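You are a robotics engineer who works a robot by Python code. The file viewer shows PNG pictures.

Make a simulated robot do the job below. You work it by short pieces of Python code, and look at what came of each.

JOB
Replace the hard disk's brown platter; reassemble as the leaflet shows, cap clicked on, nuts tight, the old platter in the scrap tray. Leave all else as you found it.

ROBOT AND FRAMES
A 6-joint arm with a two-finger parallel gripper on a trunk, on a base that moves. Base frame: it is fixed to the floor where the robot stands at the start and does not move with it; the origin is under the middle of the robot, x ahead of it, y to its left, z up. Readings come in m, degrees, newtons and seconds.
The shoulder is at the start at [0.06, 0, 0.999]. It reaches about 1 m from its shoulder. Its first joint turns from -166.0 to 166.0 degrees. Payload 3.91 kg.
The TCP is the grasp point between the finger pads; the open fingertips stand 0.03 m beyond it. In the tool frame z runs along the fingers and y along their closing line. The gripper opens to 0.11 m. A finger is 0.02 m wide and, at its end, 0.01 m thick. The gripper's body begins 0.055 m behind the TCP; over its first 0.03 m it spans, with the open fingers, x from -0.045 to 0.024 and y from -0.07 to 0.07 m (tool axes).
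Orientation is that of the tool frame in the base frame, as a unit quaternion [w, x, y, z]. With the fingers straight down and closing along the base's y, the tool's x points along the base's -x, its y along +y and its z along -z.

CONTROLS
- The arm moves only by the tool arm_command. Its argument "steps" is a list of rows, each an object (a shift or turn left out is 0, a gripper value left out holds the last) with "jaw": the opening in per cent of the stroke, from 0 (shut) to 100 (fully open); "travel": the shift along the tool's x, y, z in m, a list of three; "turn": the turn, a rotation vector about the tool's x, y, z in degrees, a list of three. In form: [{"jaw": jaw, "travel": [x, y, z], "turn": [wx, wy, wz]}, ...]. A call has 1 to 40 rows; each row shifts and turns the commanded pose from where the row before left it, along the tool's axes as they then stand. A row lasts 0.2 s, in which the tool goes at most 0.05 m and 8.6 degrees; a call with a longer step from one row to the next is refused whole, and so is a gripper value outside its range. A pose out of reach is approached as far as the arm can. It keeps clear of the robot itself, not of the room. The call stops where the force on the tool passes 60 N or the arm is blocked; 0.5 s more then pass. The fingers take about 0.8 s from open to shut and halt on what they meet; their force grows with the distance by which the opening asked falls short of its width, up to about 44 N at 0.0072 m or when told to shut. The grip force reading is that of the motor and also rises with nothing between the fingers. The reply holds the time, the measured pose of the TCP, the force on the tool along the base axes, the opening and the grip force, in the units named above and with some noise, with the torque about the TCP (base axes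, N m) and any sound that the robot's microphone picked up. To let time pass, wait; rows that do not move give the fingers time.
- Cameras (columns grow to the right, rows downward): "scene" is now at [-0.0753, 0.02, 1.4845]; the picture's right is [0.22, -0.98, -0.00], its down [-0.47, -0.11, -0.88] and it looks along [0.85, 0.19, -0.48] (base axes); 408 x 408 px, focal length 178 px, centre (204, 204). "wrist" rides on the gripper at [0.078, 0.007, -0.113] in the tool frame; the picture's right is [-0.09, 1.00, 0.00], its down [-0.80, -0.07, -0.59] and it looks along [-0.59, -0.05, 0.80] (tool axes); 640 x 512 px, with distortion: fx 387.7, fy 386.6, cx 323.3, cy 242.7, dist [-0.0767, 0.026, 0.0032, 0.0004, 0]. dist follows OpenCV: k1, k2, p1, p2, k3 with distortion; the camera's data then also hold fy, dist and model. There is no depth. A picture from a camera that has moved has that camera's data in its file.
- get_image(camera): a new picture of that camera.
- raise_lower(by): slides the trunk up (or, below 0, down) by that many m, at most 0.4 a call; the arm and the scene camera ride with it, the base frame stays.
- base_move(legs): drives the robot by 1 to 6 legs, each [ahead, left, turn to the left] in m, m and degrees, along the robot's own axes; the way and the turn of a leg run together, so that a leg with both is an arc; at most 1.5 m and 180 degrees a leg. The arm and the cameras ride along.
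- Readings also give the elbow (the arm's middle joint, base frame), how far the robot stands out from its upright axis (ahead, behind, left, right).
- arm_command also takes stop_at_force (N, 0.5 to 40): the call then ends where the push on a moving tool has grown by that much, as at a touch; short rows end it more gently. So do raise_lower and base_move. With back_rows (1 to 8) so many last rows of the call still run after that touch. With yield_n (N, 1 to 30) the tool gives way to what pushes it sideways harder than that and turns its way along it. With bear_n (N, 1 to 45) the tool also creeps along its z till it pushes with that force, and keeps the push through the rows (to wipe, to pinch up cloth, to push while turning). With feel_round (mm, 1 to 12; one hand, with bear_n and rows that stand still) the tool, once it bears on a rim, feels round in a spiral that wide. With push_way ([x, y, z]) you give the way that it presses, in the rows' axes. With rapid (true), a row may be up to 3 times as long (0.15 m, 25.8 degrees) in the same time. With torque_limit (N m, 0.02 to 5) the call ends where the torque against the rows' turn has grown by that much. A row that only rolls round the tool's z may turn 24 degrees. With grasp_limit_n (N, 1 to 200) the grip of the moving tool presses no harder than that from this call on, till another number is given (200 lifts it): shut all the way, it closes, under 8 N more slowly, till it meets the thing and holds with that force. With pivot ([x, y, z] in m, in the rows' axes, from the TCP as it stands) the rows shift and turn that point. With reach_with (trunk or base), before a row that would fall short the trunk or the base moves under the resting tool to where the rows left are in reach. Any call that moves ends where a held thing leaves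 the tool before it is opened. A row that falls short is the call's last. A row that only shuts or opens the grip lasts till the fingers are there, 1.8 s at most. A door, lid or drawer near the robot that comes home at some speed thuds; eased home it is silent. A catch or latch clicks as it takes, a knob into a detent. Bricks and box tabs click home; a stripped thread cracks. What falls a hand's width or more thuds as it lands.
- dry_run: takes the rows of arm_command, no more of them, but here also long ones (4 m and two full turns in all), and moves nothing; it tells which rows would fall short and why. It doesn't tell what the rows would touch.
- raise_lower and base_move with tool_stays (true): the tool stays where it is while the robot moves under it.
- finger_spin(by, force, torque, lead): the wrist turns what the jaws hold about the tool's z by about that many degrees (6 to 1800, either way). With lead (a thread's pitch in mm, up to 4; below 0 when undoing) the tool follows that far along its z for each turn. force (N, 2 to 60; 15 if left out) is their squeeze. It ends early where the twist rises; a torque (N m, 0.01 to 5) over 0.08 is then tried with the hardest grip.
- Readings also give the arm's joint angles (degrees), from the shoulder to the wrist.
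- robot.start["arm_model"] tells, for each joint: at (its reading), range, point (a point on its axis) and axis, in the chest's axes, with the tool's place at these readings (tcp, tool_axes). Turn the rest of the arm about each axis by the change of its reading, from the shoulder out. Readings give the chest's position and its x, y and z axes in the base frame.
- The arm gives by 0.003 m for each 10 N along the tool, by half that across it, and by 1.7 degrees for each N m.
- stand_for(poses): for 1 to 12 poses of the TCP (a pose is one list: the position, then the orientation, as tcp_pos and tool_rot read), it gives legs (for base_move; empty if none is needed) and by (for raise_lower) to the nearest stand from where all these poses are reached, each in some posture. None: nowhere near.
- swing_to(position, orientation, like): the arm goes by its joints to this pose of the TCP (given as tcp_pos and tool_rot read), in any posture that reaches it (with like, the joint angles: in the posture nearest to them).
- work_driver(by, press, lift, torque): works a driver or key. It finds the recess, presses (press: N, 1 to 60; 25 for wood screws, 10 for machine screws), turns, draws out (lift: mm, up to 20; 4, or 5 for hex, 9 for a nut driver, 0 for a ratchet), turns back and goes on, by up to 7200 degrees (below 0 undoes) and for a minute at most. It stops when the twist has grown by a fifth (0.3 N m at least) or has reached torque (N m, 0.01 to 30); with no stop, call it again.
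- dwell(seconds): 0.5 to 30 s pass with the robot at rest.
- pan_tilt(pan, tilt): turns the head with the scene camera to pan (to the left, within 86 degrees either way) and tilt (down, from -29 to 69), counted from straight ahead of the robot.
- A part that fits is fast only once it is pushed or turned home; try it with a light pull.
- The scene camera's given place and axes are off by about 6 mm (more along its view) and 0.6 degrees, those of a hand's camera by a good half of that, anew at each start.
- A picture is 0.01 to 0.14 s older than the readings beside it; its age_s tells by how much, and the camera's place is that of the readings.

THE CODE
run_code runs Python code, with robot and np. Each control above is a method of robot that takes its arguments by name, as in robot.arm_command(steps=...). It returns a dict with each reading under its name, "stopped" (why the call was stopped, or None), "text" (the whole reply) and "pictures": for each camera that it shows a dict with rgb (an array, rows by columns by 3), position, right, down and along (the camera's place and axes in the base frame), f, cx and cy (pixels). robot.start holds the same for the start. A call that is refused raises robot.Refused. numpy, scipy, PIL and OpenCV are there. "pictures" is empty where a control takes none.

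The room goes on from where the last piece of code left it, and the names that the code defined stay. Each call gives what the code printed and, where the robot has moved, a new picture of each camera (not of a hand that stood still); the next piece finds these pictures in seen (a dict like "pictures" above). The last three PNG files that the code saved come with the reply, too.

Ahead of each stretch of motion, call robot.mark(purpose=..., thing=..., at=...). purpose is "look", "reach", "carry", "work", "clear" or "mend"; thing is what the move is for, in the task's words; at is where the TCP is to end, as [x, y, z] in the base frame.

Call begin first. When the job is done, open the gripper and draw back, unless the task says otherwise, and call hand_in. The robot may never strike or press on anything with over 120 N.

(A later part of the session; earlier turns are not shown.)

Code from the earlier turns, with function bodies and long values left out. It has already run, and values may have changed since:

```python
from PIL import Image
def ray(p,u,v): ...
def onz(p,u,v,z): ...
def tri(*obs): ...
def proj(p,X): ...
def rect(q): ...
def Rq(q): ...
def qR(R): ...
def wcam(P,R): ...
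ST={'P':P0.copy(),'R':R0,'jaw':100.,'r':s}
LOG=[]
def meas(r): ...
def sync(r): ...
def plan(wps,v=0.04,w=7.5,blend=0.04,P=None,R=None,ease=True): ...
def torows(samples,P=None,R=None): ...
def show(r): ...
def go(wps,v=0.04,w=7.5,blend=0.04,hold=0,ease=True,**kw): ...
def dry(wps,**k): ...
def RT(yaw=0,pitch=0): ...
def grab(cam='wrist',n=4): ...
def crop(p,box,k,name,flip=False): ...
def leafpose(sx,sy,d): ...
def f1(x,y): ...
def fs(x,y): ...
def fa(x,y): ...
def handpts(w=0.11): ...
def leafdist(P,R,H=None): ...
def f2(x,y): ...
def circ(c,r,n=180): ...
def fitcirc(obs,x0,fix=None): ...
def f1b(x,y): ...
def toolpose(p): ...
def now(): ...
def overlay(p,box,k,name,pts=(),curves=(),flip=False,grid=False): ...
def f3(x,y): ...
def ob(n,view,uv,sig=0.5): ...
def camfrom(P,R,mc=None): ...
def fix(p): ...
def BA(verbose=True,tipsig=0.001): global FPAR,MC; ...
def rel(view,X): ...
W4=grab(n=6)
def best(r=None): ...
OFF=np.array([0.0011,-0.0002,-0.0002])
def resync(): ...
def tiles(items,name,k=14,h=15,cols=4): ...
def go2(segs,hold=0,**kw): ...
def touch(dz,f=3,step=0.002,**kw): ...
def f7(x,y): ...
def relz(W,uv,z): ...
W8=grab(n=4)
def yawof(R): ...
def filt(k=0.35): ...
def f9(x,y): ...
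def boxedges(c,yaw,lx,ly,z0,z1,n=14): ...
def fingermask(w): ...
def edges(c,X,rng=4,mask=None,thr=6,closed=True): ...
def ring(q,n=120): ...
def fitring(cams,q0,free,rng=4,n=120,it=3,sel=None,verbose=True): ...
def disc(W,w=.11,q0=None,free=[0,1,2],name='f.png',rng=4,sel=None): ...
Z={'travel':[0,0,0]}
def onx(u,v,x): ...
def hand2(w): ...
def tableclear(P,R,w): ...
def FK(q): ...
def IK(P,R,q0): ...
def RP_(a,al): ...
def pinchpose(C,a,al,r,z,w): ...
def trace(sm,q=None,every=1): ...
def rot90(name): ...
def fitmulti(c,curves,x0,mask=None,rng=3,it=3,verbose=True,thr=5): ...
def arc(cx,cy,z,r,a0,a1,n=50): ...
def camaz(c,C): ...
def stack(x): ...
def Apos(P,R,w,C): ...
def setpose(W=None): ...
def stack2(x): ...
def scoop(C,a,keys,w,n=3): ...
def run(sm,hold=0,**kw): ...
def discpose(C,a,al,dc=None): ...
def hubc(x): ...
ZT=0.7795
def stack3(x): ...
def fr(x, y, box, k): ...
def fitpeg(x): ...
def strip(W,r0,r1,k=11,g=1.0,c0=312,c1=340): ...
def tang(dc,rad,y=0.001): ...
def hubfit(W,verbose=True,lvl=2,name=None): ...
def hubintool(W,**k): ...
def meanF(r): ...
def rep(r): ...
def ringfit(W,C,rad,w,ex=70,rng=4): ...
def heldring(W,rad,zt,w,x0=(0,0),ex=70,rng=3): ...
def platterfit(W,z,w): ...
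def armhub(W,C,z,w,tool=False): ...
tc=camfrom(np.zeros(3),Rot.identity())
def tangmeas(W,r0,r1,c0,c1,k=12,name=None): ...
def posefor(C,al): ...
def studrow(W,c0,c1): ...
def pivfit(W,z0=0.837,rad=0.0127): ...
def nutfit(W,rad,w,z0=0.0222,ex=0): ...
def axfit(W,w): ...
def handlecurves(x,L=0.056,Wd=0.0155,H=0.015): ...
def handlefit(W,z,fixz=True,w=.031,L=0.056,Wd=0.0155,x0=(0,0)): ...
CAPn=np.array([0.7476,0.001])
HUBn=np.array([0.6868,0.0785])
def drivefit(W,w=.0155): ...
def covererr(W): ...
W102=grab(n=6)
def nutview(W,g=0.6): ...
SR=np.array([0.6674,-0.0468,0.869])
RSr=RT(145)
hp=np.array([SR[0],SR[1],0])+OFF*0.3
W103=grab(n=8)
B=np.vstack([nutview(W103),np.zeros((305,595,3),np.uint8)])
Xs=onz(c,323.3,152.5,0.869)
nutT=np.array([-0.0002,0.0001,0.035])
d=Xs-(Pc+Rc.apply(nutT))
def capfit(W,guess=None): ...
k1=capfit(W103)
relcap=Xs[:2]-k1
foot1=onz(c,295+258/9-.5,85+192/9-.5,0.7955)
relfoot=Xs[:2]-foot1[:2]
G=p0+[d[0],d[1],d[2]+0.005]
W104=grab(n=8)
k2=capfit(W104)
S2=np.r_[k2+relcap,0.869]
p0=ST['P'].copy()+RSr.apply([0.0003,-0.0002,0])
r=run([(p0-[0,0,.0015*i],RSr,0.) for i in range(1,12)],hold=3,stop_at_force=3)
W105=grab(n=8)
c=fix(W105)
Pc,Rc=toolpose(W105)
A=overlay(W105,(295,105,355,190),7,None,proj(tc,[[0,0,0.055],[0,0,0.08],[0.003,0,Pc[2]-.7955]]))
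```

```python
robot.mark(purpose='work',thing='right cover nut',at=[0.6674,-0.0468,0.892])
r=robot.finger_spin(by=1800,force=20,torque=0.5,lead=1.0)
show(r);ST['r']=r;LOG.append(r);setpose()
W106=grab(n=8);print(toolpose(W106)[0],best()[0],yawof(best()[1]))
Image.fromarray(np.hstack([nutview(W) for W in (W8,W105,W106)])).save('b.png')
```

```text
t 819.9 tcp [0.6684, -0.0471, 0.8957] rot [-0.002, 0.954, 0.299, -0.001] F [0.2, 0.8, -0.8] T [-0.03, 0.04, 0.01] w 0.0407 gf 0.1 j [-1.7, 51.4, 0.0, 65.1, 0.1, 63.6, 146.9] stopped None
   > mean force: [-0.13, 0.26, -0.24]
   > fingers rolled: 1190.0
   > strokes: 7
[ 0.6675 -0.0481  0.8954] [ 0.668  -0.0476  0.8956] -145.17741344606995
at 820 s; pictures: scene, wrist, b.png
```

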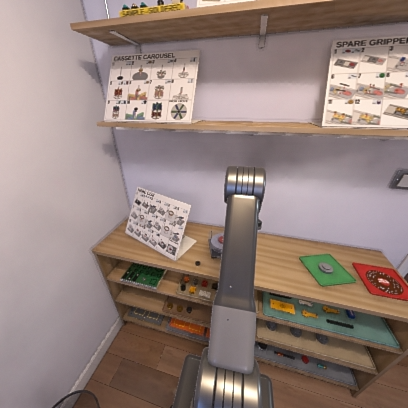

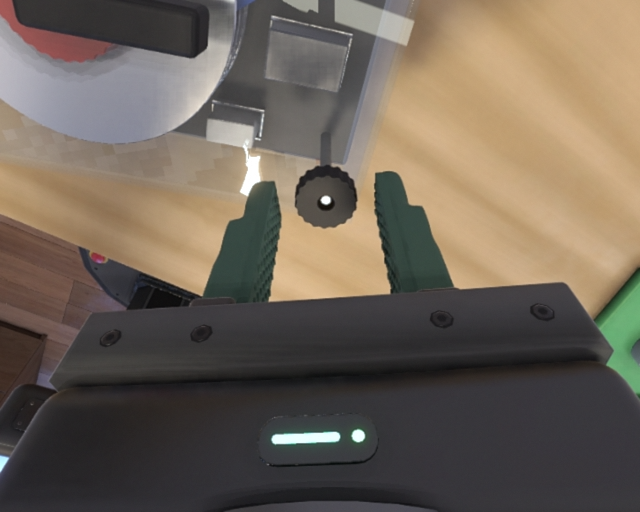

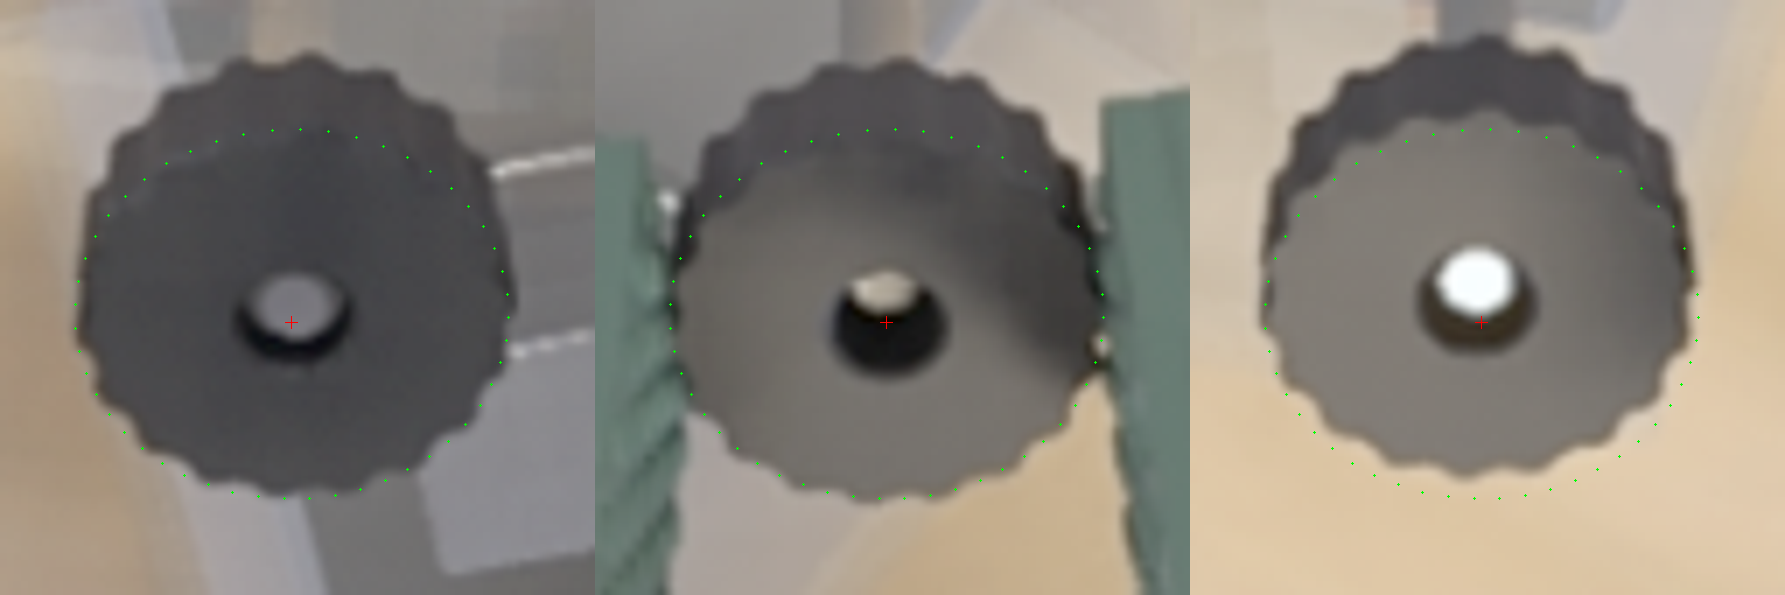

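```python
r=robot.arm_command(steps=[{'travel':[0,-0.0002,0.0032],'jaw':33}]);show(r)
r=robot.finger_spin(by=900,force=20,torque=0.5,lead=1.0)
show(r);ST['r']=r;LOG.append(r);setpose();ST['jaw']=r['gripper_width']/0.11*100
W107=grab(n=8);print(toolpose(W107)[0],best()[0],yawof(best()[1]))
Image.fromarray(np.hstack([nutview(W) for W in (W8,W106,W107)])).save('b.png')
```

```text
t 820.7 tcp [0.6674, -0.047, 0.8914] rot [-0.002, 0.954, 0.299, -0.002] F [-0.3, -0.3, -0.4] T [-0.04, 0.01, 0.0] w 0.0359 gf 0.0 j [-1.7, 51.6, 0.0, 65.2, 0.1, 63.2, 146.9] stopped None
   > joints allow a turn about the tool's z of: [20.0, -320.0]
t 855.2 tcp [0.6653, -0.0475, 0.8931] rot [-0.001, 0.704, 0.71, -0.001] F [0.0, 0.1, -0.5] T [0.0, -0.02, -0.01] w 0.0413 gf 0.0 j [-1.7, 51.5, 0.0, 65.4, 0.0, 63.1, 91.2] stopped it turns too hard, or the strokes slip, at about 0.41 N m
   > mean force: [0.06, -0.25, -0.31]
   > fingers rolled: 286.0
   > strokes: 4
   > stopped: it turns too hard, or the strokes slip, at about 0.41 N m
[ 0.6674 -0.0488  0.892 ] [ 0.6664 -0.0481  0.8926] -89.42210891493221
at 855 s; pictures: scene, wrist, b.png
```

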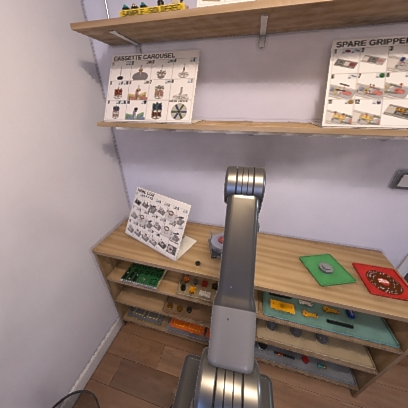

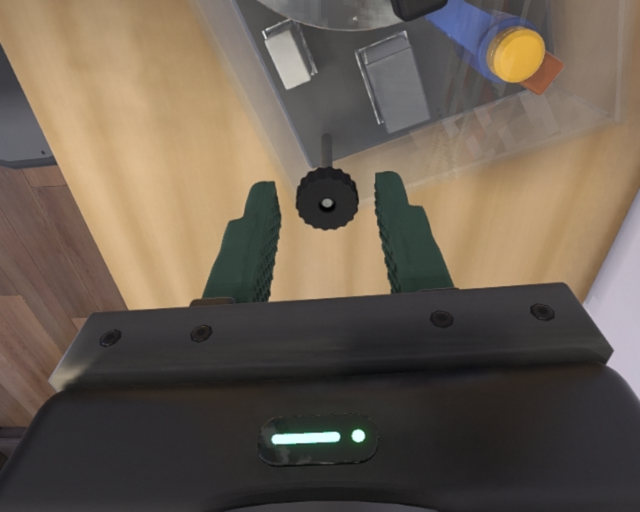

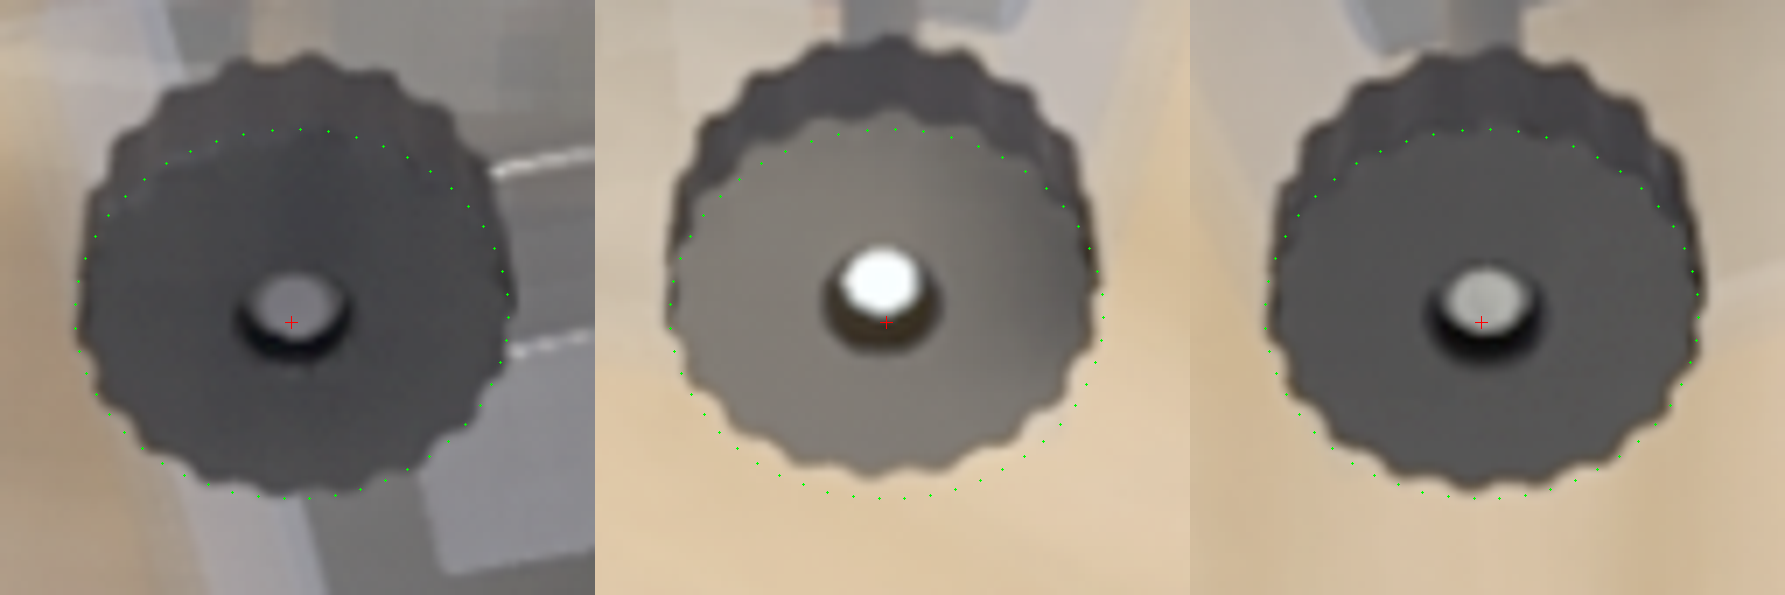

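```python
def holeview(W):
    V=dict(W);I=W['rgb'].astype(float);V['rgb']=(255*np.clip(I/110,0,1)**0.7).astype(np.uint8)
    return overlay(V,(314,190,340,218),16,None)
Image.fromarray(np.hstack([holeview(W) for W in (W4,W8,W106,W107)])).save('b.png')
for n,W in (('W4',W4),('W8',W8),('W106',W106),('W107',W107)):
    g=W['rgb'][192:217,325:329].astype(float).mean((1,2));print(n,np.round(g).astype(int).tolist(),nutfit(W,.013,.04,ex=75))
print(r['text'])
```

```text
W4 [46, 45, 46, 46, 46, 46, 46, 35, 30, 65, 81, 82, 82, 82, 83, 85, 79, 40, 15, 14, 21, 44, 58, 47, 42] [0.0015 0.0005 0.0197 0.013 ]
W8 [27, 27, 27, 27, 27, 27, 29, 48, 70, 73, 73, 74, 75, 76, 78, 63, 23, 3, 5, 11, 25, 32, 30, 29, 30] [0.0017 0.0004 0.0204 0.013 ]
W106 [77, 76, 77, 114, 196, 247, 252, 251, 252, 252, 250, 222, 125, 41, 16, 16, 14, 23, 45, 70, 75, 75, 75, 76, 76] [ 0.002  -0.0001  0.0221  0.013 ]
W107 [39, 39, 39, 40, 39, 34, 61, 120, 134, 133, 130, 127, 126, 126, 104, 44, 2, 2, 4, 11, 24, 36, 40, 41, 41] [0.0021 0.0005 0.0203 0.013 ]
t: 855.2
tcp_pos: [0.6653, -0.0475, 0.8931]
tool_rot: [-0.001, 0.704, 0.71, -0.001]
ft_force: [0.0, 0.1, -0.5]
mean force: [0.06, -0.25, -0.31]
ft_torque: [0.0, -0.02, -0.01]
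gripper_width: 0.0413
grasp_force: 0.0
joint angles: [-1.7, 51.5, 0.0, 65.4, 0.0, 63.1, 91.2]
elbow: [0.368, 0.0095, 1.3031]
trunk travel left (down, up): [-0.414, 0.126]
robot x, y, heading: [-0.0001, -0.0025, 0.1]
stands out: [0.723, 0.28, 0.28, 0.28]
chest position: [0.0021, 0.0003, 0.9995]
chest axes: [[1.0, 0.0, -0.0017], [0.0, 1.0, 0.0], [0.0017, 0.0, 1.0]]
head pan, tilt: [12.7, 28.9]
fingers rolled: 286.0
strokes: 4
stopped: it turns too hard, or the strokes slip, at about 0.41 N m
at 855 s; pictures: b.png
```

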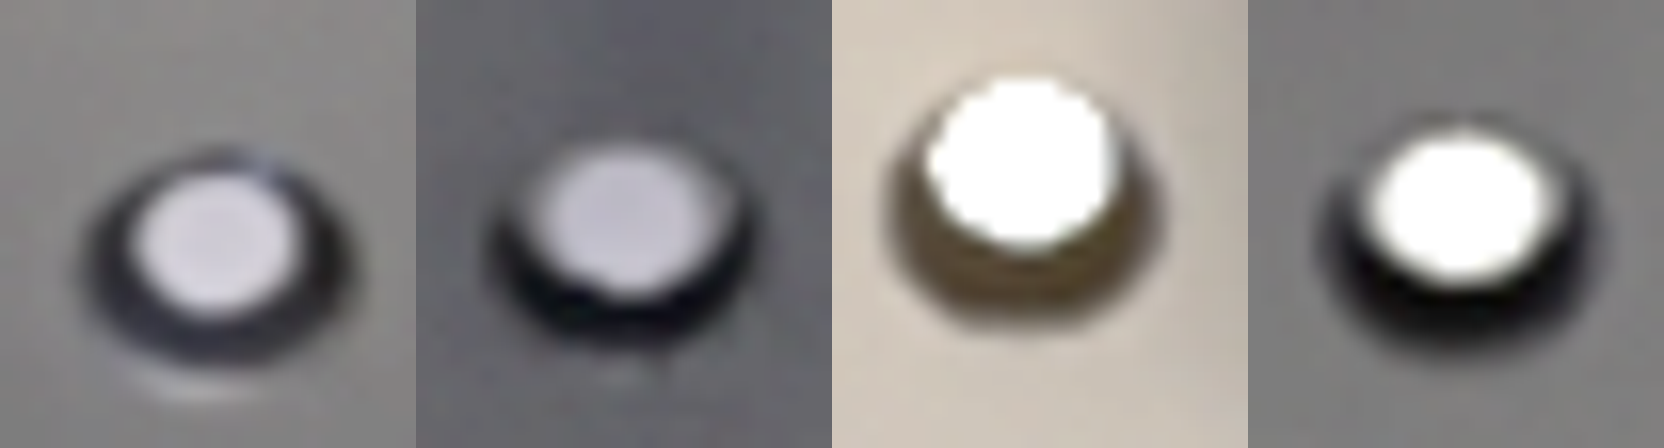

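```python
NP=np.array([0.5447,0.185,0.8155]);SL=np.array([0.7233,0.1477,0.869])
print([(y,round(float(leafdist(NP,RT(y))),3),round(float(leafdist(NP+[0,0,.1],RT(y))),3)) for y in range(0,181,20)])
print([(y,round(float(leafdist(SL+[0,0,.076],RT(y))),3),round(float(leafdist(SL+[0,0,.04],RT(y))),3)) for y in range(120,196,5)])
RNl=RT(60);hp=np.array([NP[0],NP[1],0])
wp=[(ST['P']+[0,0,0.045],RT(-78),ST['jaw']),(hp+[0,-0.01,0.93],RT(38),35),(hp+[0,0,0.846],RNl,35)]
sm=plan(wp,blend=[0.02,0.04],w=8.2);print(len(sm),[round(float(leafdist(p,r_)),3) for p,r_,j in sm],robot.dry_run(steps=torows(sm))['text'])
print([np.round(p,3).tolist() for p,_,_ in sm])
```

```text
[(0, 0.026, 0.049), (20, 0.032, 0.069), (40, 0.054, 0.079), (60, 0.061, 0.071), (80, 0.047, 0.051), (100, 0.03, 0.042), (120, 0.026, 0.048), (140, 0.036, 0.039), (160, 0.038, 0.039), (180, 0.028, 0.049)]
[(120, 0.062, 0.062), (125, 0.059, 0.059), (130, 0.056, 0.056), (135, 0.053, 0.053), (140, 0.051, 0.049), (145, 0.045, 0.045), (150, 0.039, 0.039), (155, 0.033, 0.033), (160, 0.028, 0.028), (165, 0.026, 0.026), (170, 0.026, 0.026), (175, 0.029, 0.029), (180, 0.033, 0.033), (185, 0.038, 0.039), (190, 0.039, 0.039), (195, 0.04, 0.04)]
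20 [0.195, 0.188, 0.177, 0.168, 0.165, 0.157, 0.146, 0.139, 0.133, 0.12, 0.101, 0.086, 0.078, 0.075, 0.081, 0.086, 0.085, 0.077, 0.069, 0.065] every row is in reach
[[0.666, -0.048, 0.911], [0.664, -0.044, 0.933], [0.657, -0.031, 0.937], [0.649, -0.016, 0.936], [0.64, -0.001, 0.936], [0.632, 0.015, 0.935], [0.624, 0.03, 0.935], [0.616, 0.045, 0.934], [0.607, 0.06, 0.934], [0.599, 0.075, 0.933], [0.591, 0.09, 0.933], [0.583, 0.105, 0.932], [0.574, 0.121, 0.932], [0.566, 0.136, 0.931], [0.558, 0.15, 0.93], [0.551, 0.163, 0.924], [0.547, 0.174, 0.911], [0.545, 0.18, 0.888], [0.545, 0.184, 0.858], [0.545, 0.185, 0.846]]
at 855 s; pictures: scene, wrist
```

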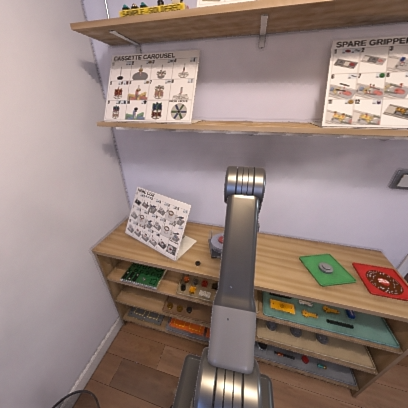

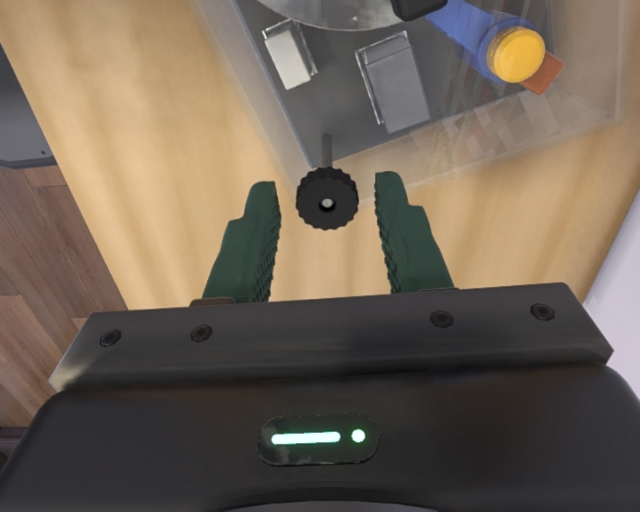

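```python
robot.mark(purpose='clear',thing='right cover nut',at=[0.666,-0.048,0.935])
robot.mark(purpose='reach',thing='left cover nut',at=[float(x) for x in NP])
r=run(sm,hold=1,grasp_limit_n=200)
W108=grab(n=6);c=fix(W108);Pc,Rc=toolpose(W108);print(Pc,best()[0])
q,c=ringfit(W108,[NP[0],NP[1],ZT+.013],.013,.0385,rng=6)
overlay(W108,(280,125,380,220),10,'f.png',proj(c,[q[:3]]),curves=[proj(c,ring(q,60))])
```

```text
t 859.7 tcp [0.5458, 0.1864, 0.8464] rot [-0.002, -0.499, 0.867, -0.002] F [-0.3, -0.6, -1.5] T [0.01, 0.0, 0.0] w 0.0395 gf 0.0 j [-28.3, 47.0, 0.0, 84.9, -0.3, 48.2, -31.4] stopped None
   > joints allow a turn about the tool's z of: [200.0, -140.0]
   err mm [1.1 1.4 0.4] deg [-0.313   0.0839 -0.155 ]
[0.5464 0.1869 0.845 ] [0.5461 0.1867 0.8457]
ring [0.5456 0.1859 0.7925 0.0134] n 74 med 0.36
at 860 s; pictures: scene, wrist, f.png
```

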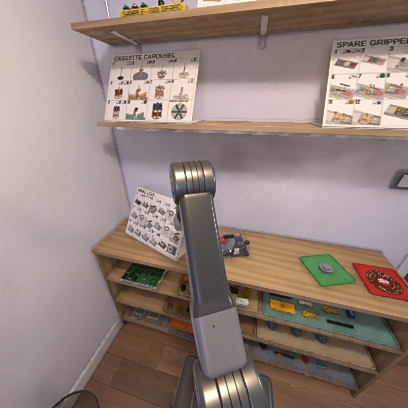

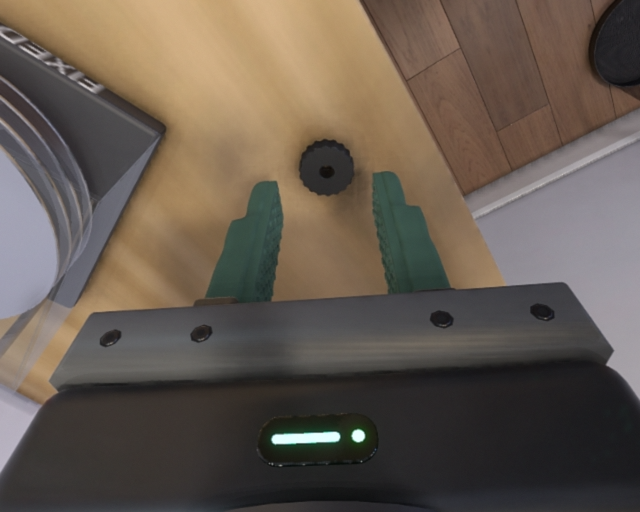

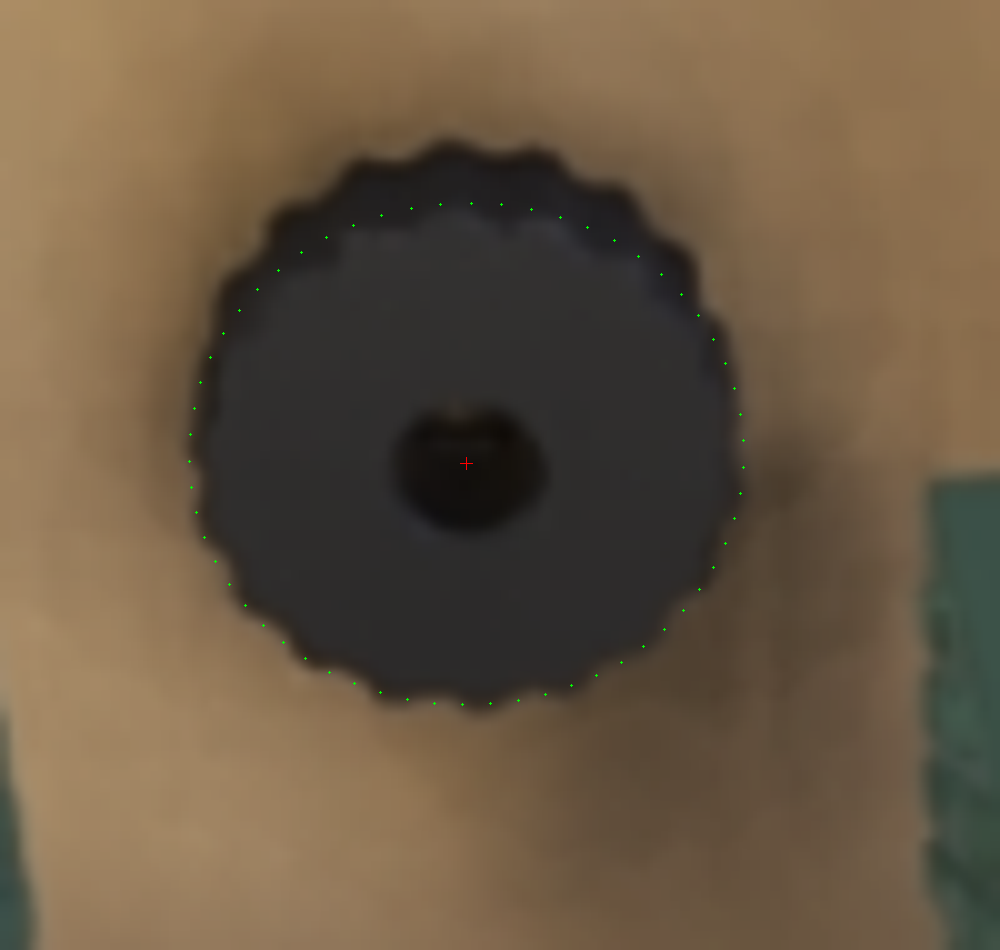

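```python
X=onz(c,280+468/10-.5,125+469/10-.5,ZT+.013);d=X-Pc;print(X,d)
setpose();G=ST['P']+d+[0,0,0.022];print(G)
r=go([(ST['P']+[d[0],d[1],-0.014],RNl),(G,RNl)],v=0.015,blend=0.006,hold=1)
W109=grab(n=6);print(toolpose(W109)[0],best()[0])
Image.fromarray(np.hstack([nutview(W) for W in (W102,W109)])).save('b.png')
RSl=RT(170);hp=np.array([SL[0],SL[1],0])+OFF*0.3
wpL=[(G+[0.005,-0.01,0.12],RT(72)),(np.array([0.64,0.135,0.955]),RT(115)),(hp+[0,0,0.958],RSl),(hp+[0,0,0.945],RSl)]
sm=plan(wpL,blend=[0.06,0.04,0.01],w=8.2);print(len(sm),[round(float(leafdist(p,r_)),3) for p,r_,j in sm],robot.dry_run(steps=torows(sm))['text'])
```

```text
[0.5457 0.1861 0.7925] [-0.0007 -0.0008 -0.0525]
[0.5454 0.1859 0.8152]
t 860.7 tcp [0.5443, 0.1859, 0.8148] rot [0.0, -0.499, 0.867, 0.002] F [0.4, 0.7, 0.1] T [0.01, -0.01, 0.02] w 0.0395 gf 0.1 j [-28.1, 50.1, 0.0, 85.5, 0.3, 44.4, -32.0] stopped None
   > joints allow a turn about the tool's z of: [200.0, -140.0]
   err mm [-1.076   0.0327 -0.4198] deg [ 0.1984  0.1146 -0.155 ]
[0.5449 0.1855 0.8152] [0.5446 0.1857 0.815 ]
16 [0.064, 0.065, 0.06, 0.053, 0.047, 0.042, 0.038, 0.035, 0.031, 0.028, 0.025, 0.022, 0.022, 0.022, 0.025, 0.026] every row is in reach
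at 861 s; pictures: scene, wrist, b.png
```

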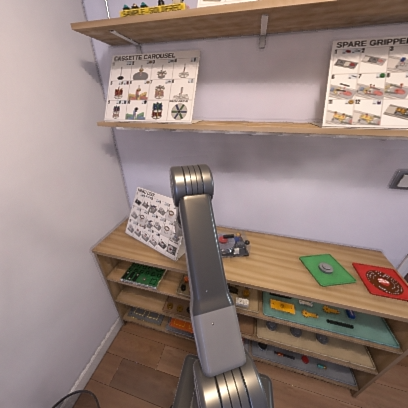

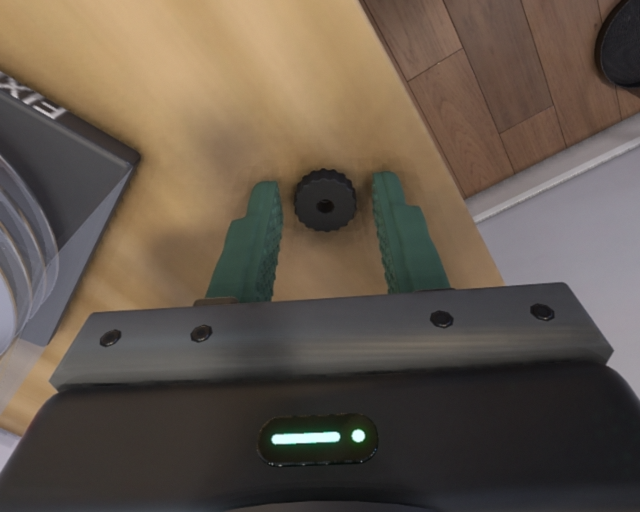

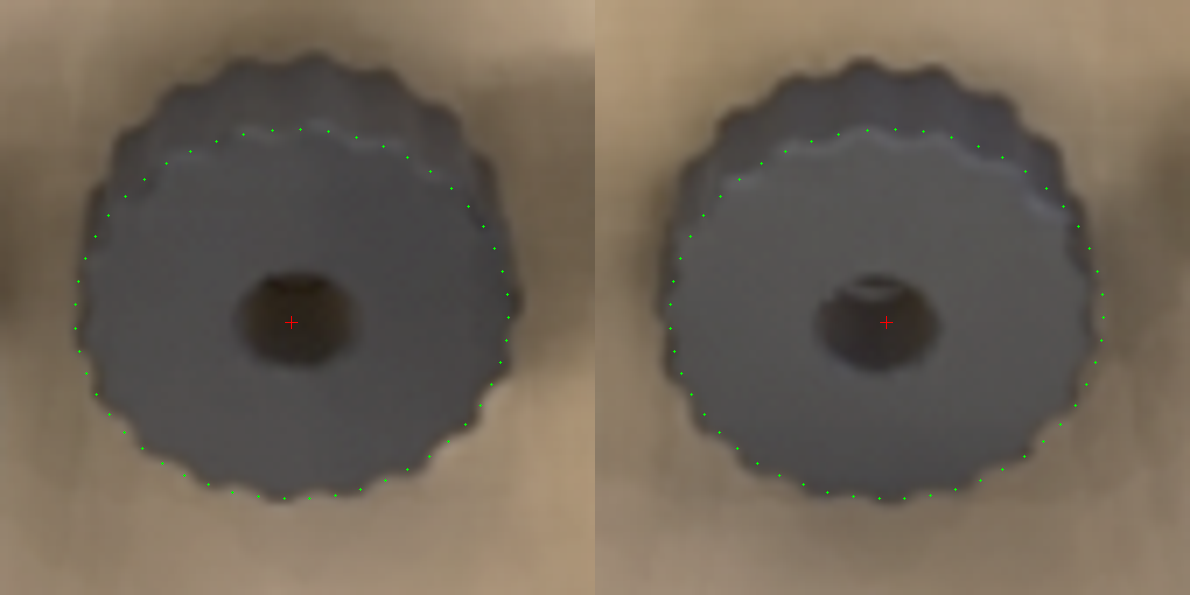

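```python
robot.mark(purpose='carry',thing='left cover nut',at=[0.7233,0.1477,0.897])
r=robot.arm_command(steps=[{'jaw':0},Z],grasp_limit_n=22);ST['jaw']=0.;show(r);ST['r']=r
setpose();p0=ST['P'].copy()
wpL=[(p0+[0.005,-0.02,0.12],RT(72)),(np.array([0.655,0.11,0.953]),RT(122)),(hp+[0,0,0.953],RSl),(hp+[0,0,0.945],RSl)]
sm=plan(wpL,blend=[0.06,0.04,0.006],w=8.2);print(len(sm),[round(float(leafdist(p,r_)),3) for p,r_,j in sm],[np.round(p,3).tolist() for p,_,_ in sm])
r=run(sm,hold=2)
W110=grab(n=8);c=fix(W110);Pc,Rc=toolpose(W110);print(Pc,best()[0],np.degrees((Rc*RSl.inv()).as_rotvec()))
A=overlay(W110,(295,85,355,185),9,None,proj(c,[SL,[SL[0],SL[1],0.857],[SL[0],SL[1],0.7955]]));B=np.vstack([nutview(W110),np.zeros((305,595,3),np.uint8)])
Image.fromarray(np.hstack([A,B])).save('f.png')
```

```text
t 862.1 tcp [0.5443, 0.1861, 0.8151] rot [0.0, -0.499, 0.867, 0.0] F [0.3, -0.4, 0.8] T [0.01, 0.03, 0.05] w 0.0259 gf 20.1 j [-28.2, 50.0, 0.0, 85.6, 0.1, 44.3, -31.8] stopped None
   > mean force: [-0.16, -0.13, -0.1]
   > joints allow a turn about the tool's z of: [200.0, -140.0]
16 [0.066, 0.07, 0.068, 0.064, 0.059, 0.056, 0.055, 0.054, 0.052, 0.048, 0.042, 0.037, 0.031, 0.028, 0.025, 0.026] [[0.546, 0.182, 0.838], [0.547, 0.176, 0.876], [0.555, 0.167, 0.911], [0.569, 0.157, 0.93], [0.585, 0.148, 0.939], [0.601, 0.139, 0.944], [0.618, 0.13, 0.947], [0.634, 0.123, 0.949], [0.648, 0.12, 0.951], [0.662, 0.12, 0.952], [0.675, 0.123, 0.953], [0.686, 0.127, 0.953], [0.698, 0.133, 0.953], [0.709, 0.14, 0.953], [0.72, 0.146, 0.953], [0.724, 0.148, 0.945]]
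t 866.0 tcp [0.7239, 0.1472, 0.944] rot [-0.002, 0.996, -0.087, 0.001] F [0.3, -0.2, -0.9] T [0.05, 0.03, 0.02] w 0.0259 gf 20.0 j [-18.0, 56.9, 0.0, 45.2, 0.1, 77.6, -152.0] stopped None
   > mean force: [0.11, 0.24, -0.35]
   > joints allow a turn about the tool's z of: [320.0, -20.0]
   err mm [ 0.27 -0.44 -0.94] deg [ 0.2184 -0.1342  0.0158]
[0.7245 0.1464 0.9443] [0.7242 0.1468 0.9442] [ 0.2132 -0.1145  0.0307]
at 866 s; pictures: scene, wrist, f.png
```

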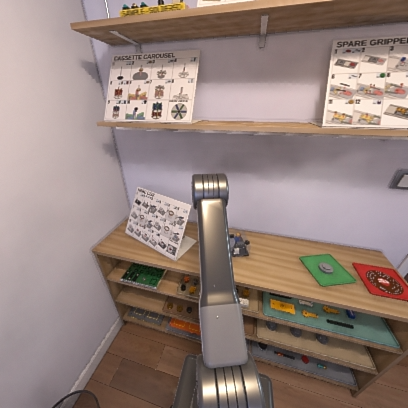

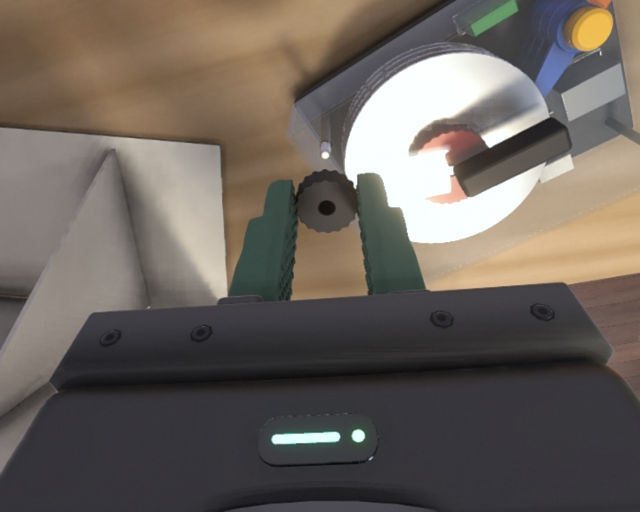

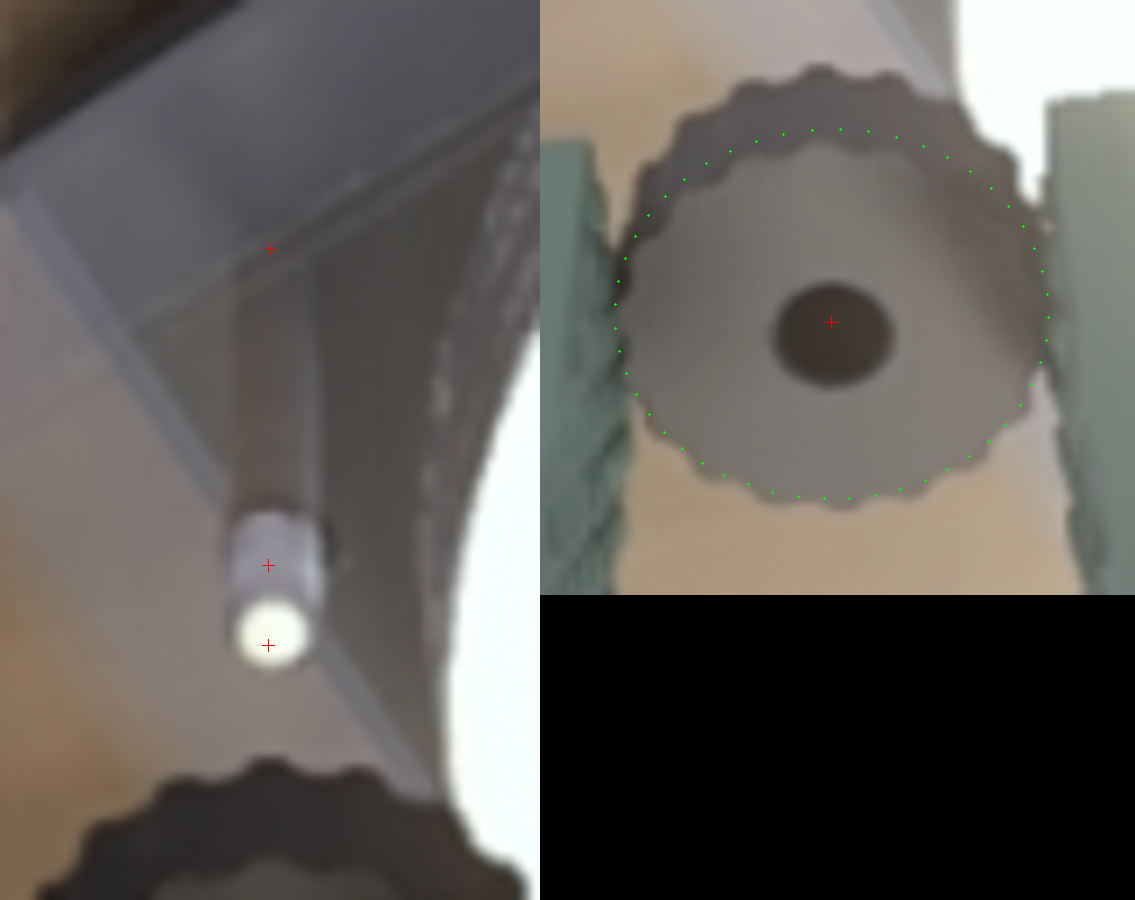

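```python
Xs=onz(c,324.8,154.9,0.869);nutT=np.array([-0.0006,0.0001,0.035])
d=Xs-(Pc+Rc.apply(nutT));print(Xs,d)
def platxy(W):
    c=fix(W);k,E=fitring([(c,fingermask(.026))],[HUBn[0],HUBn[1],0.8365,0.065],[0,1],rng=6,n=160,verbose=False);return k[:2]
k1=platxy(W110);relp=Xs[:2]-k1;print(k1,relp)
setpose();p0=ST['P'].copy();G=p0+[d[0],d[1],d[2]+0.005];print(G)
r=go([(p0+[d[0],d[1],-0.012],RSl),(G,RSl)],v=0.012,blend=0.005,hold=2)
W111=grab(n=8);c=fix(W111);Pc,Rc=toolpose(W111);k2=platxy(W111);S2=np.r_[k2+relp,0.869]
print(Pc,k2,'stud-nut',S2-(Pc+Rc.apply(nutT)),Rc.inv().apply(S2-Pc))
up=Rc.inv().apply([0,0,-1])
overlay(W111,(295,105,355,185),10,'f.png',proj(tc,[nutT+up*0.02,nutT+up*0.045,nutT+up*(Pc[2]-.035-.7955)+[0.003,0,0]]))
overlay(W111,(310,20,600,290),4,'g.png',curves=[proj(c,circ([k2[0],k2[1],0.8365],.065,120))])
```

```text
[0.724  0.1473 0.869 ] [ 0.0001  0.0007 -0.0403]
[0.6861 0.0781] [0.0379 0.0691]
[0.7242 0.1475 0.9088]
t 867.5 tcp [0.7246, 0.1481, 0.9087] rot [-0.001, 0.996, -0.088, -0.001] F [-0.3, 0.0, -0.5] T [-0.01, 0.0, 0.0] w 0.0259 gf 19.8 j [-18.0, 59.1, 0.0, 46.9, 0.1, 73.9, -152.0] stopped None
   > mean force: [0.02, -0.07, 0.13]
   > joints allow a turn about the tool's z of: [320.0, -20.0]
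   err mm [ 0.352   0.5736 -0.1388] deg [ 0.1242  0.1042 -0.0983]
[0.7236 0.1475 0.9087] [0.6851 0.0788] stud-nut [ 0.      0.0003 -0.0047] [-0.0006 -0.0002  0.0397]
at 868 s; pictures: scene, wrist, f.png, g.png
```

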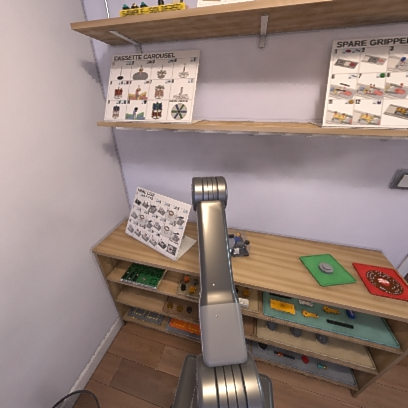

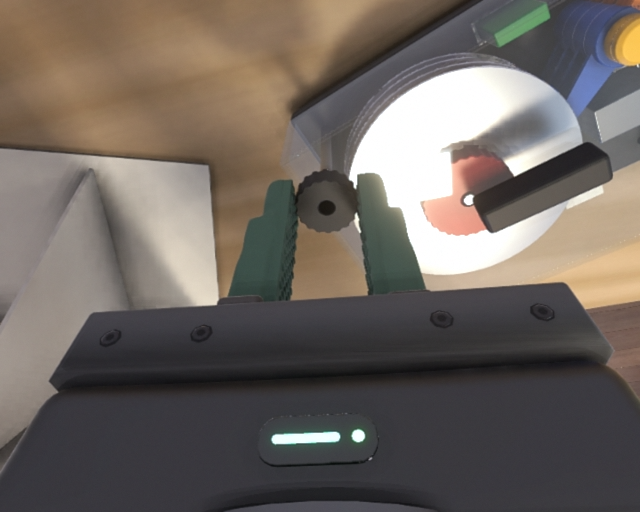

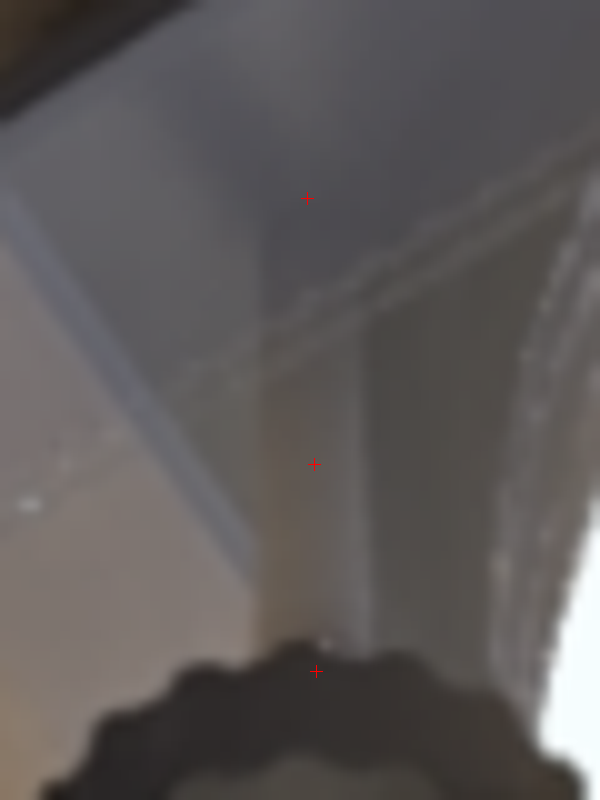

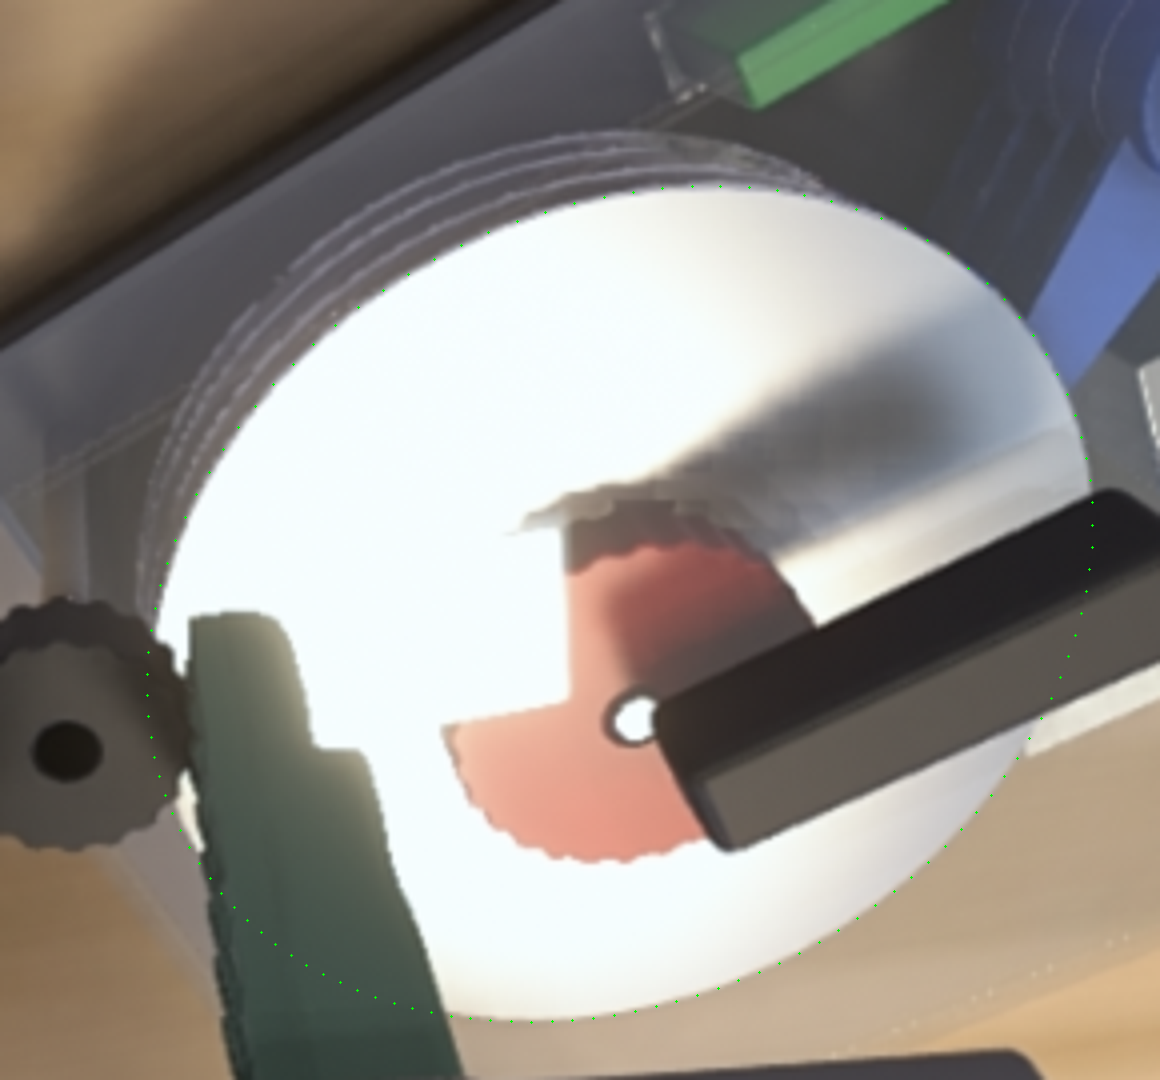

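```python
p0=ST['P'].copy()+[0,0.0001,0]
r=run([(p0-[0,0,.0015*i],RSl,0.) for i in range(1,12)],hold=3,stop_at_force=3)
W112=grab(n=8);c=fix(W112);Pc,Rc=toolpose(W112);print(Pc,best()[0],meanF(r))
Image.fromarray(np.hstack([nutview(W105),nutview(W112)])).save('f.png')
```

```text
t 870.0 tcp [0.7234, 0.149, 0.896] rot [-0.002, 0.996, -0.088, -0.001] F [0.1, 0.1, 0.0] T [0.08, -0.01, -0.02] w 0.0259 gf 20.6 j [-18.0, 59.9, 0.0, 47.5, 0.2, 72.5, -152.1] stopped stopped in row 10: the force on the tool changed by as much as was asked; the commanded pose now lies on the row's line, as far along as the tool got
   > joints allow a turn about the tool's z of: [320.0, -20.0]
   > stopped in row 10: the force on the tool changed by as much as was asked; the commanded pose now lies on the row's line, as far along as the tool got
   err mm [-0.848   1.3736  3.6612] deg [ 0.2383  0.0942 -0.0983]
[0.723  0.1487 0.8956] [0.7232 0.1489 0.8958] [0.1 0.1 0. ]
at 870 s; pictures: scene, wrist, f.png
```

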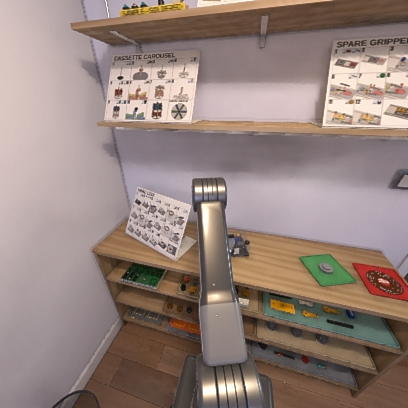

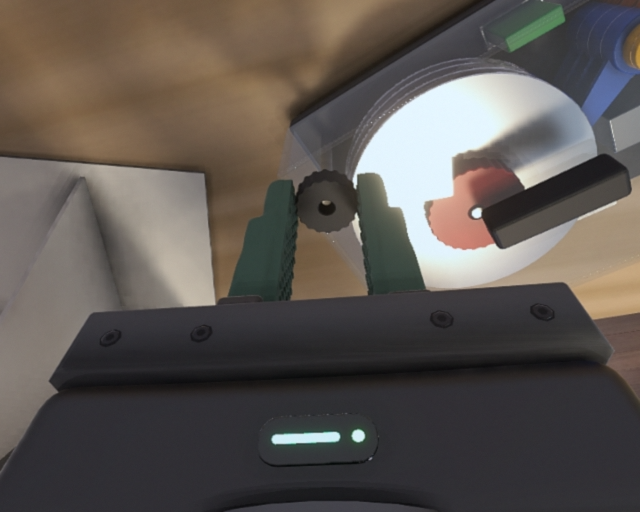

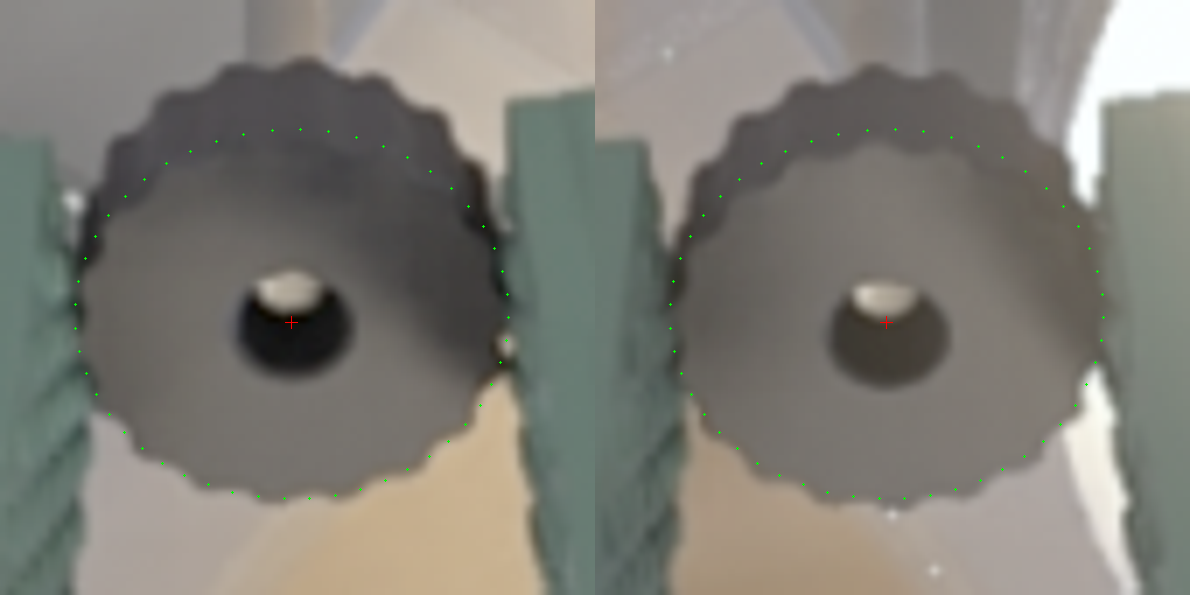

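```python
robot.mark(purpose='work',thing='left cover nut',at=[0.7233,0.1477,0.892])
r=robot.finger_spin(by=168,force=20,torque=0.5,lead=1.0)
show(r);ST['r']=r;LOG.append(r);setpose()
W113=grab(n=8);print(toolpose(W113)[0],best()[0],yawof(best()[1]))
Image.fromarray(np.hstack([nutview(W112),nutview(W113)])).save('f.png')
```

```text
t 877.1 tcp [0.7224, 0.1482, 0.8962] rot [-0.002, -0.018, 1.0, 0.001] F [0.0, 0.3, -0.3] T [-0.01, 0.01, 0.01] w 0.0409 gf 0.2 j [-18.0, 59.8, 0.0, 47.8, 0.1, 72.5, 16.0] stopped None
   > mean force: [-0.24, 0.39, 0.06]
   > fingers rolled: 168.0
   > strokes: 2
[0.723  0.1463 0.8959] [0.7227 0.1473 0.8961] 2.039236048554838
at 877 s; pictures: scene, wrist, f.png
```

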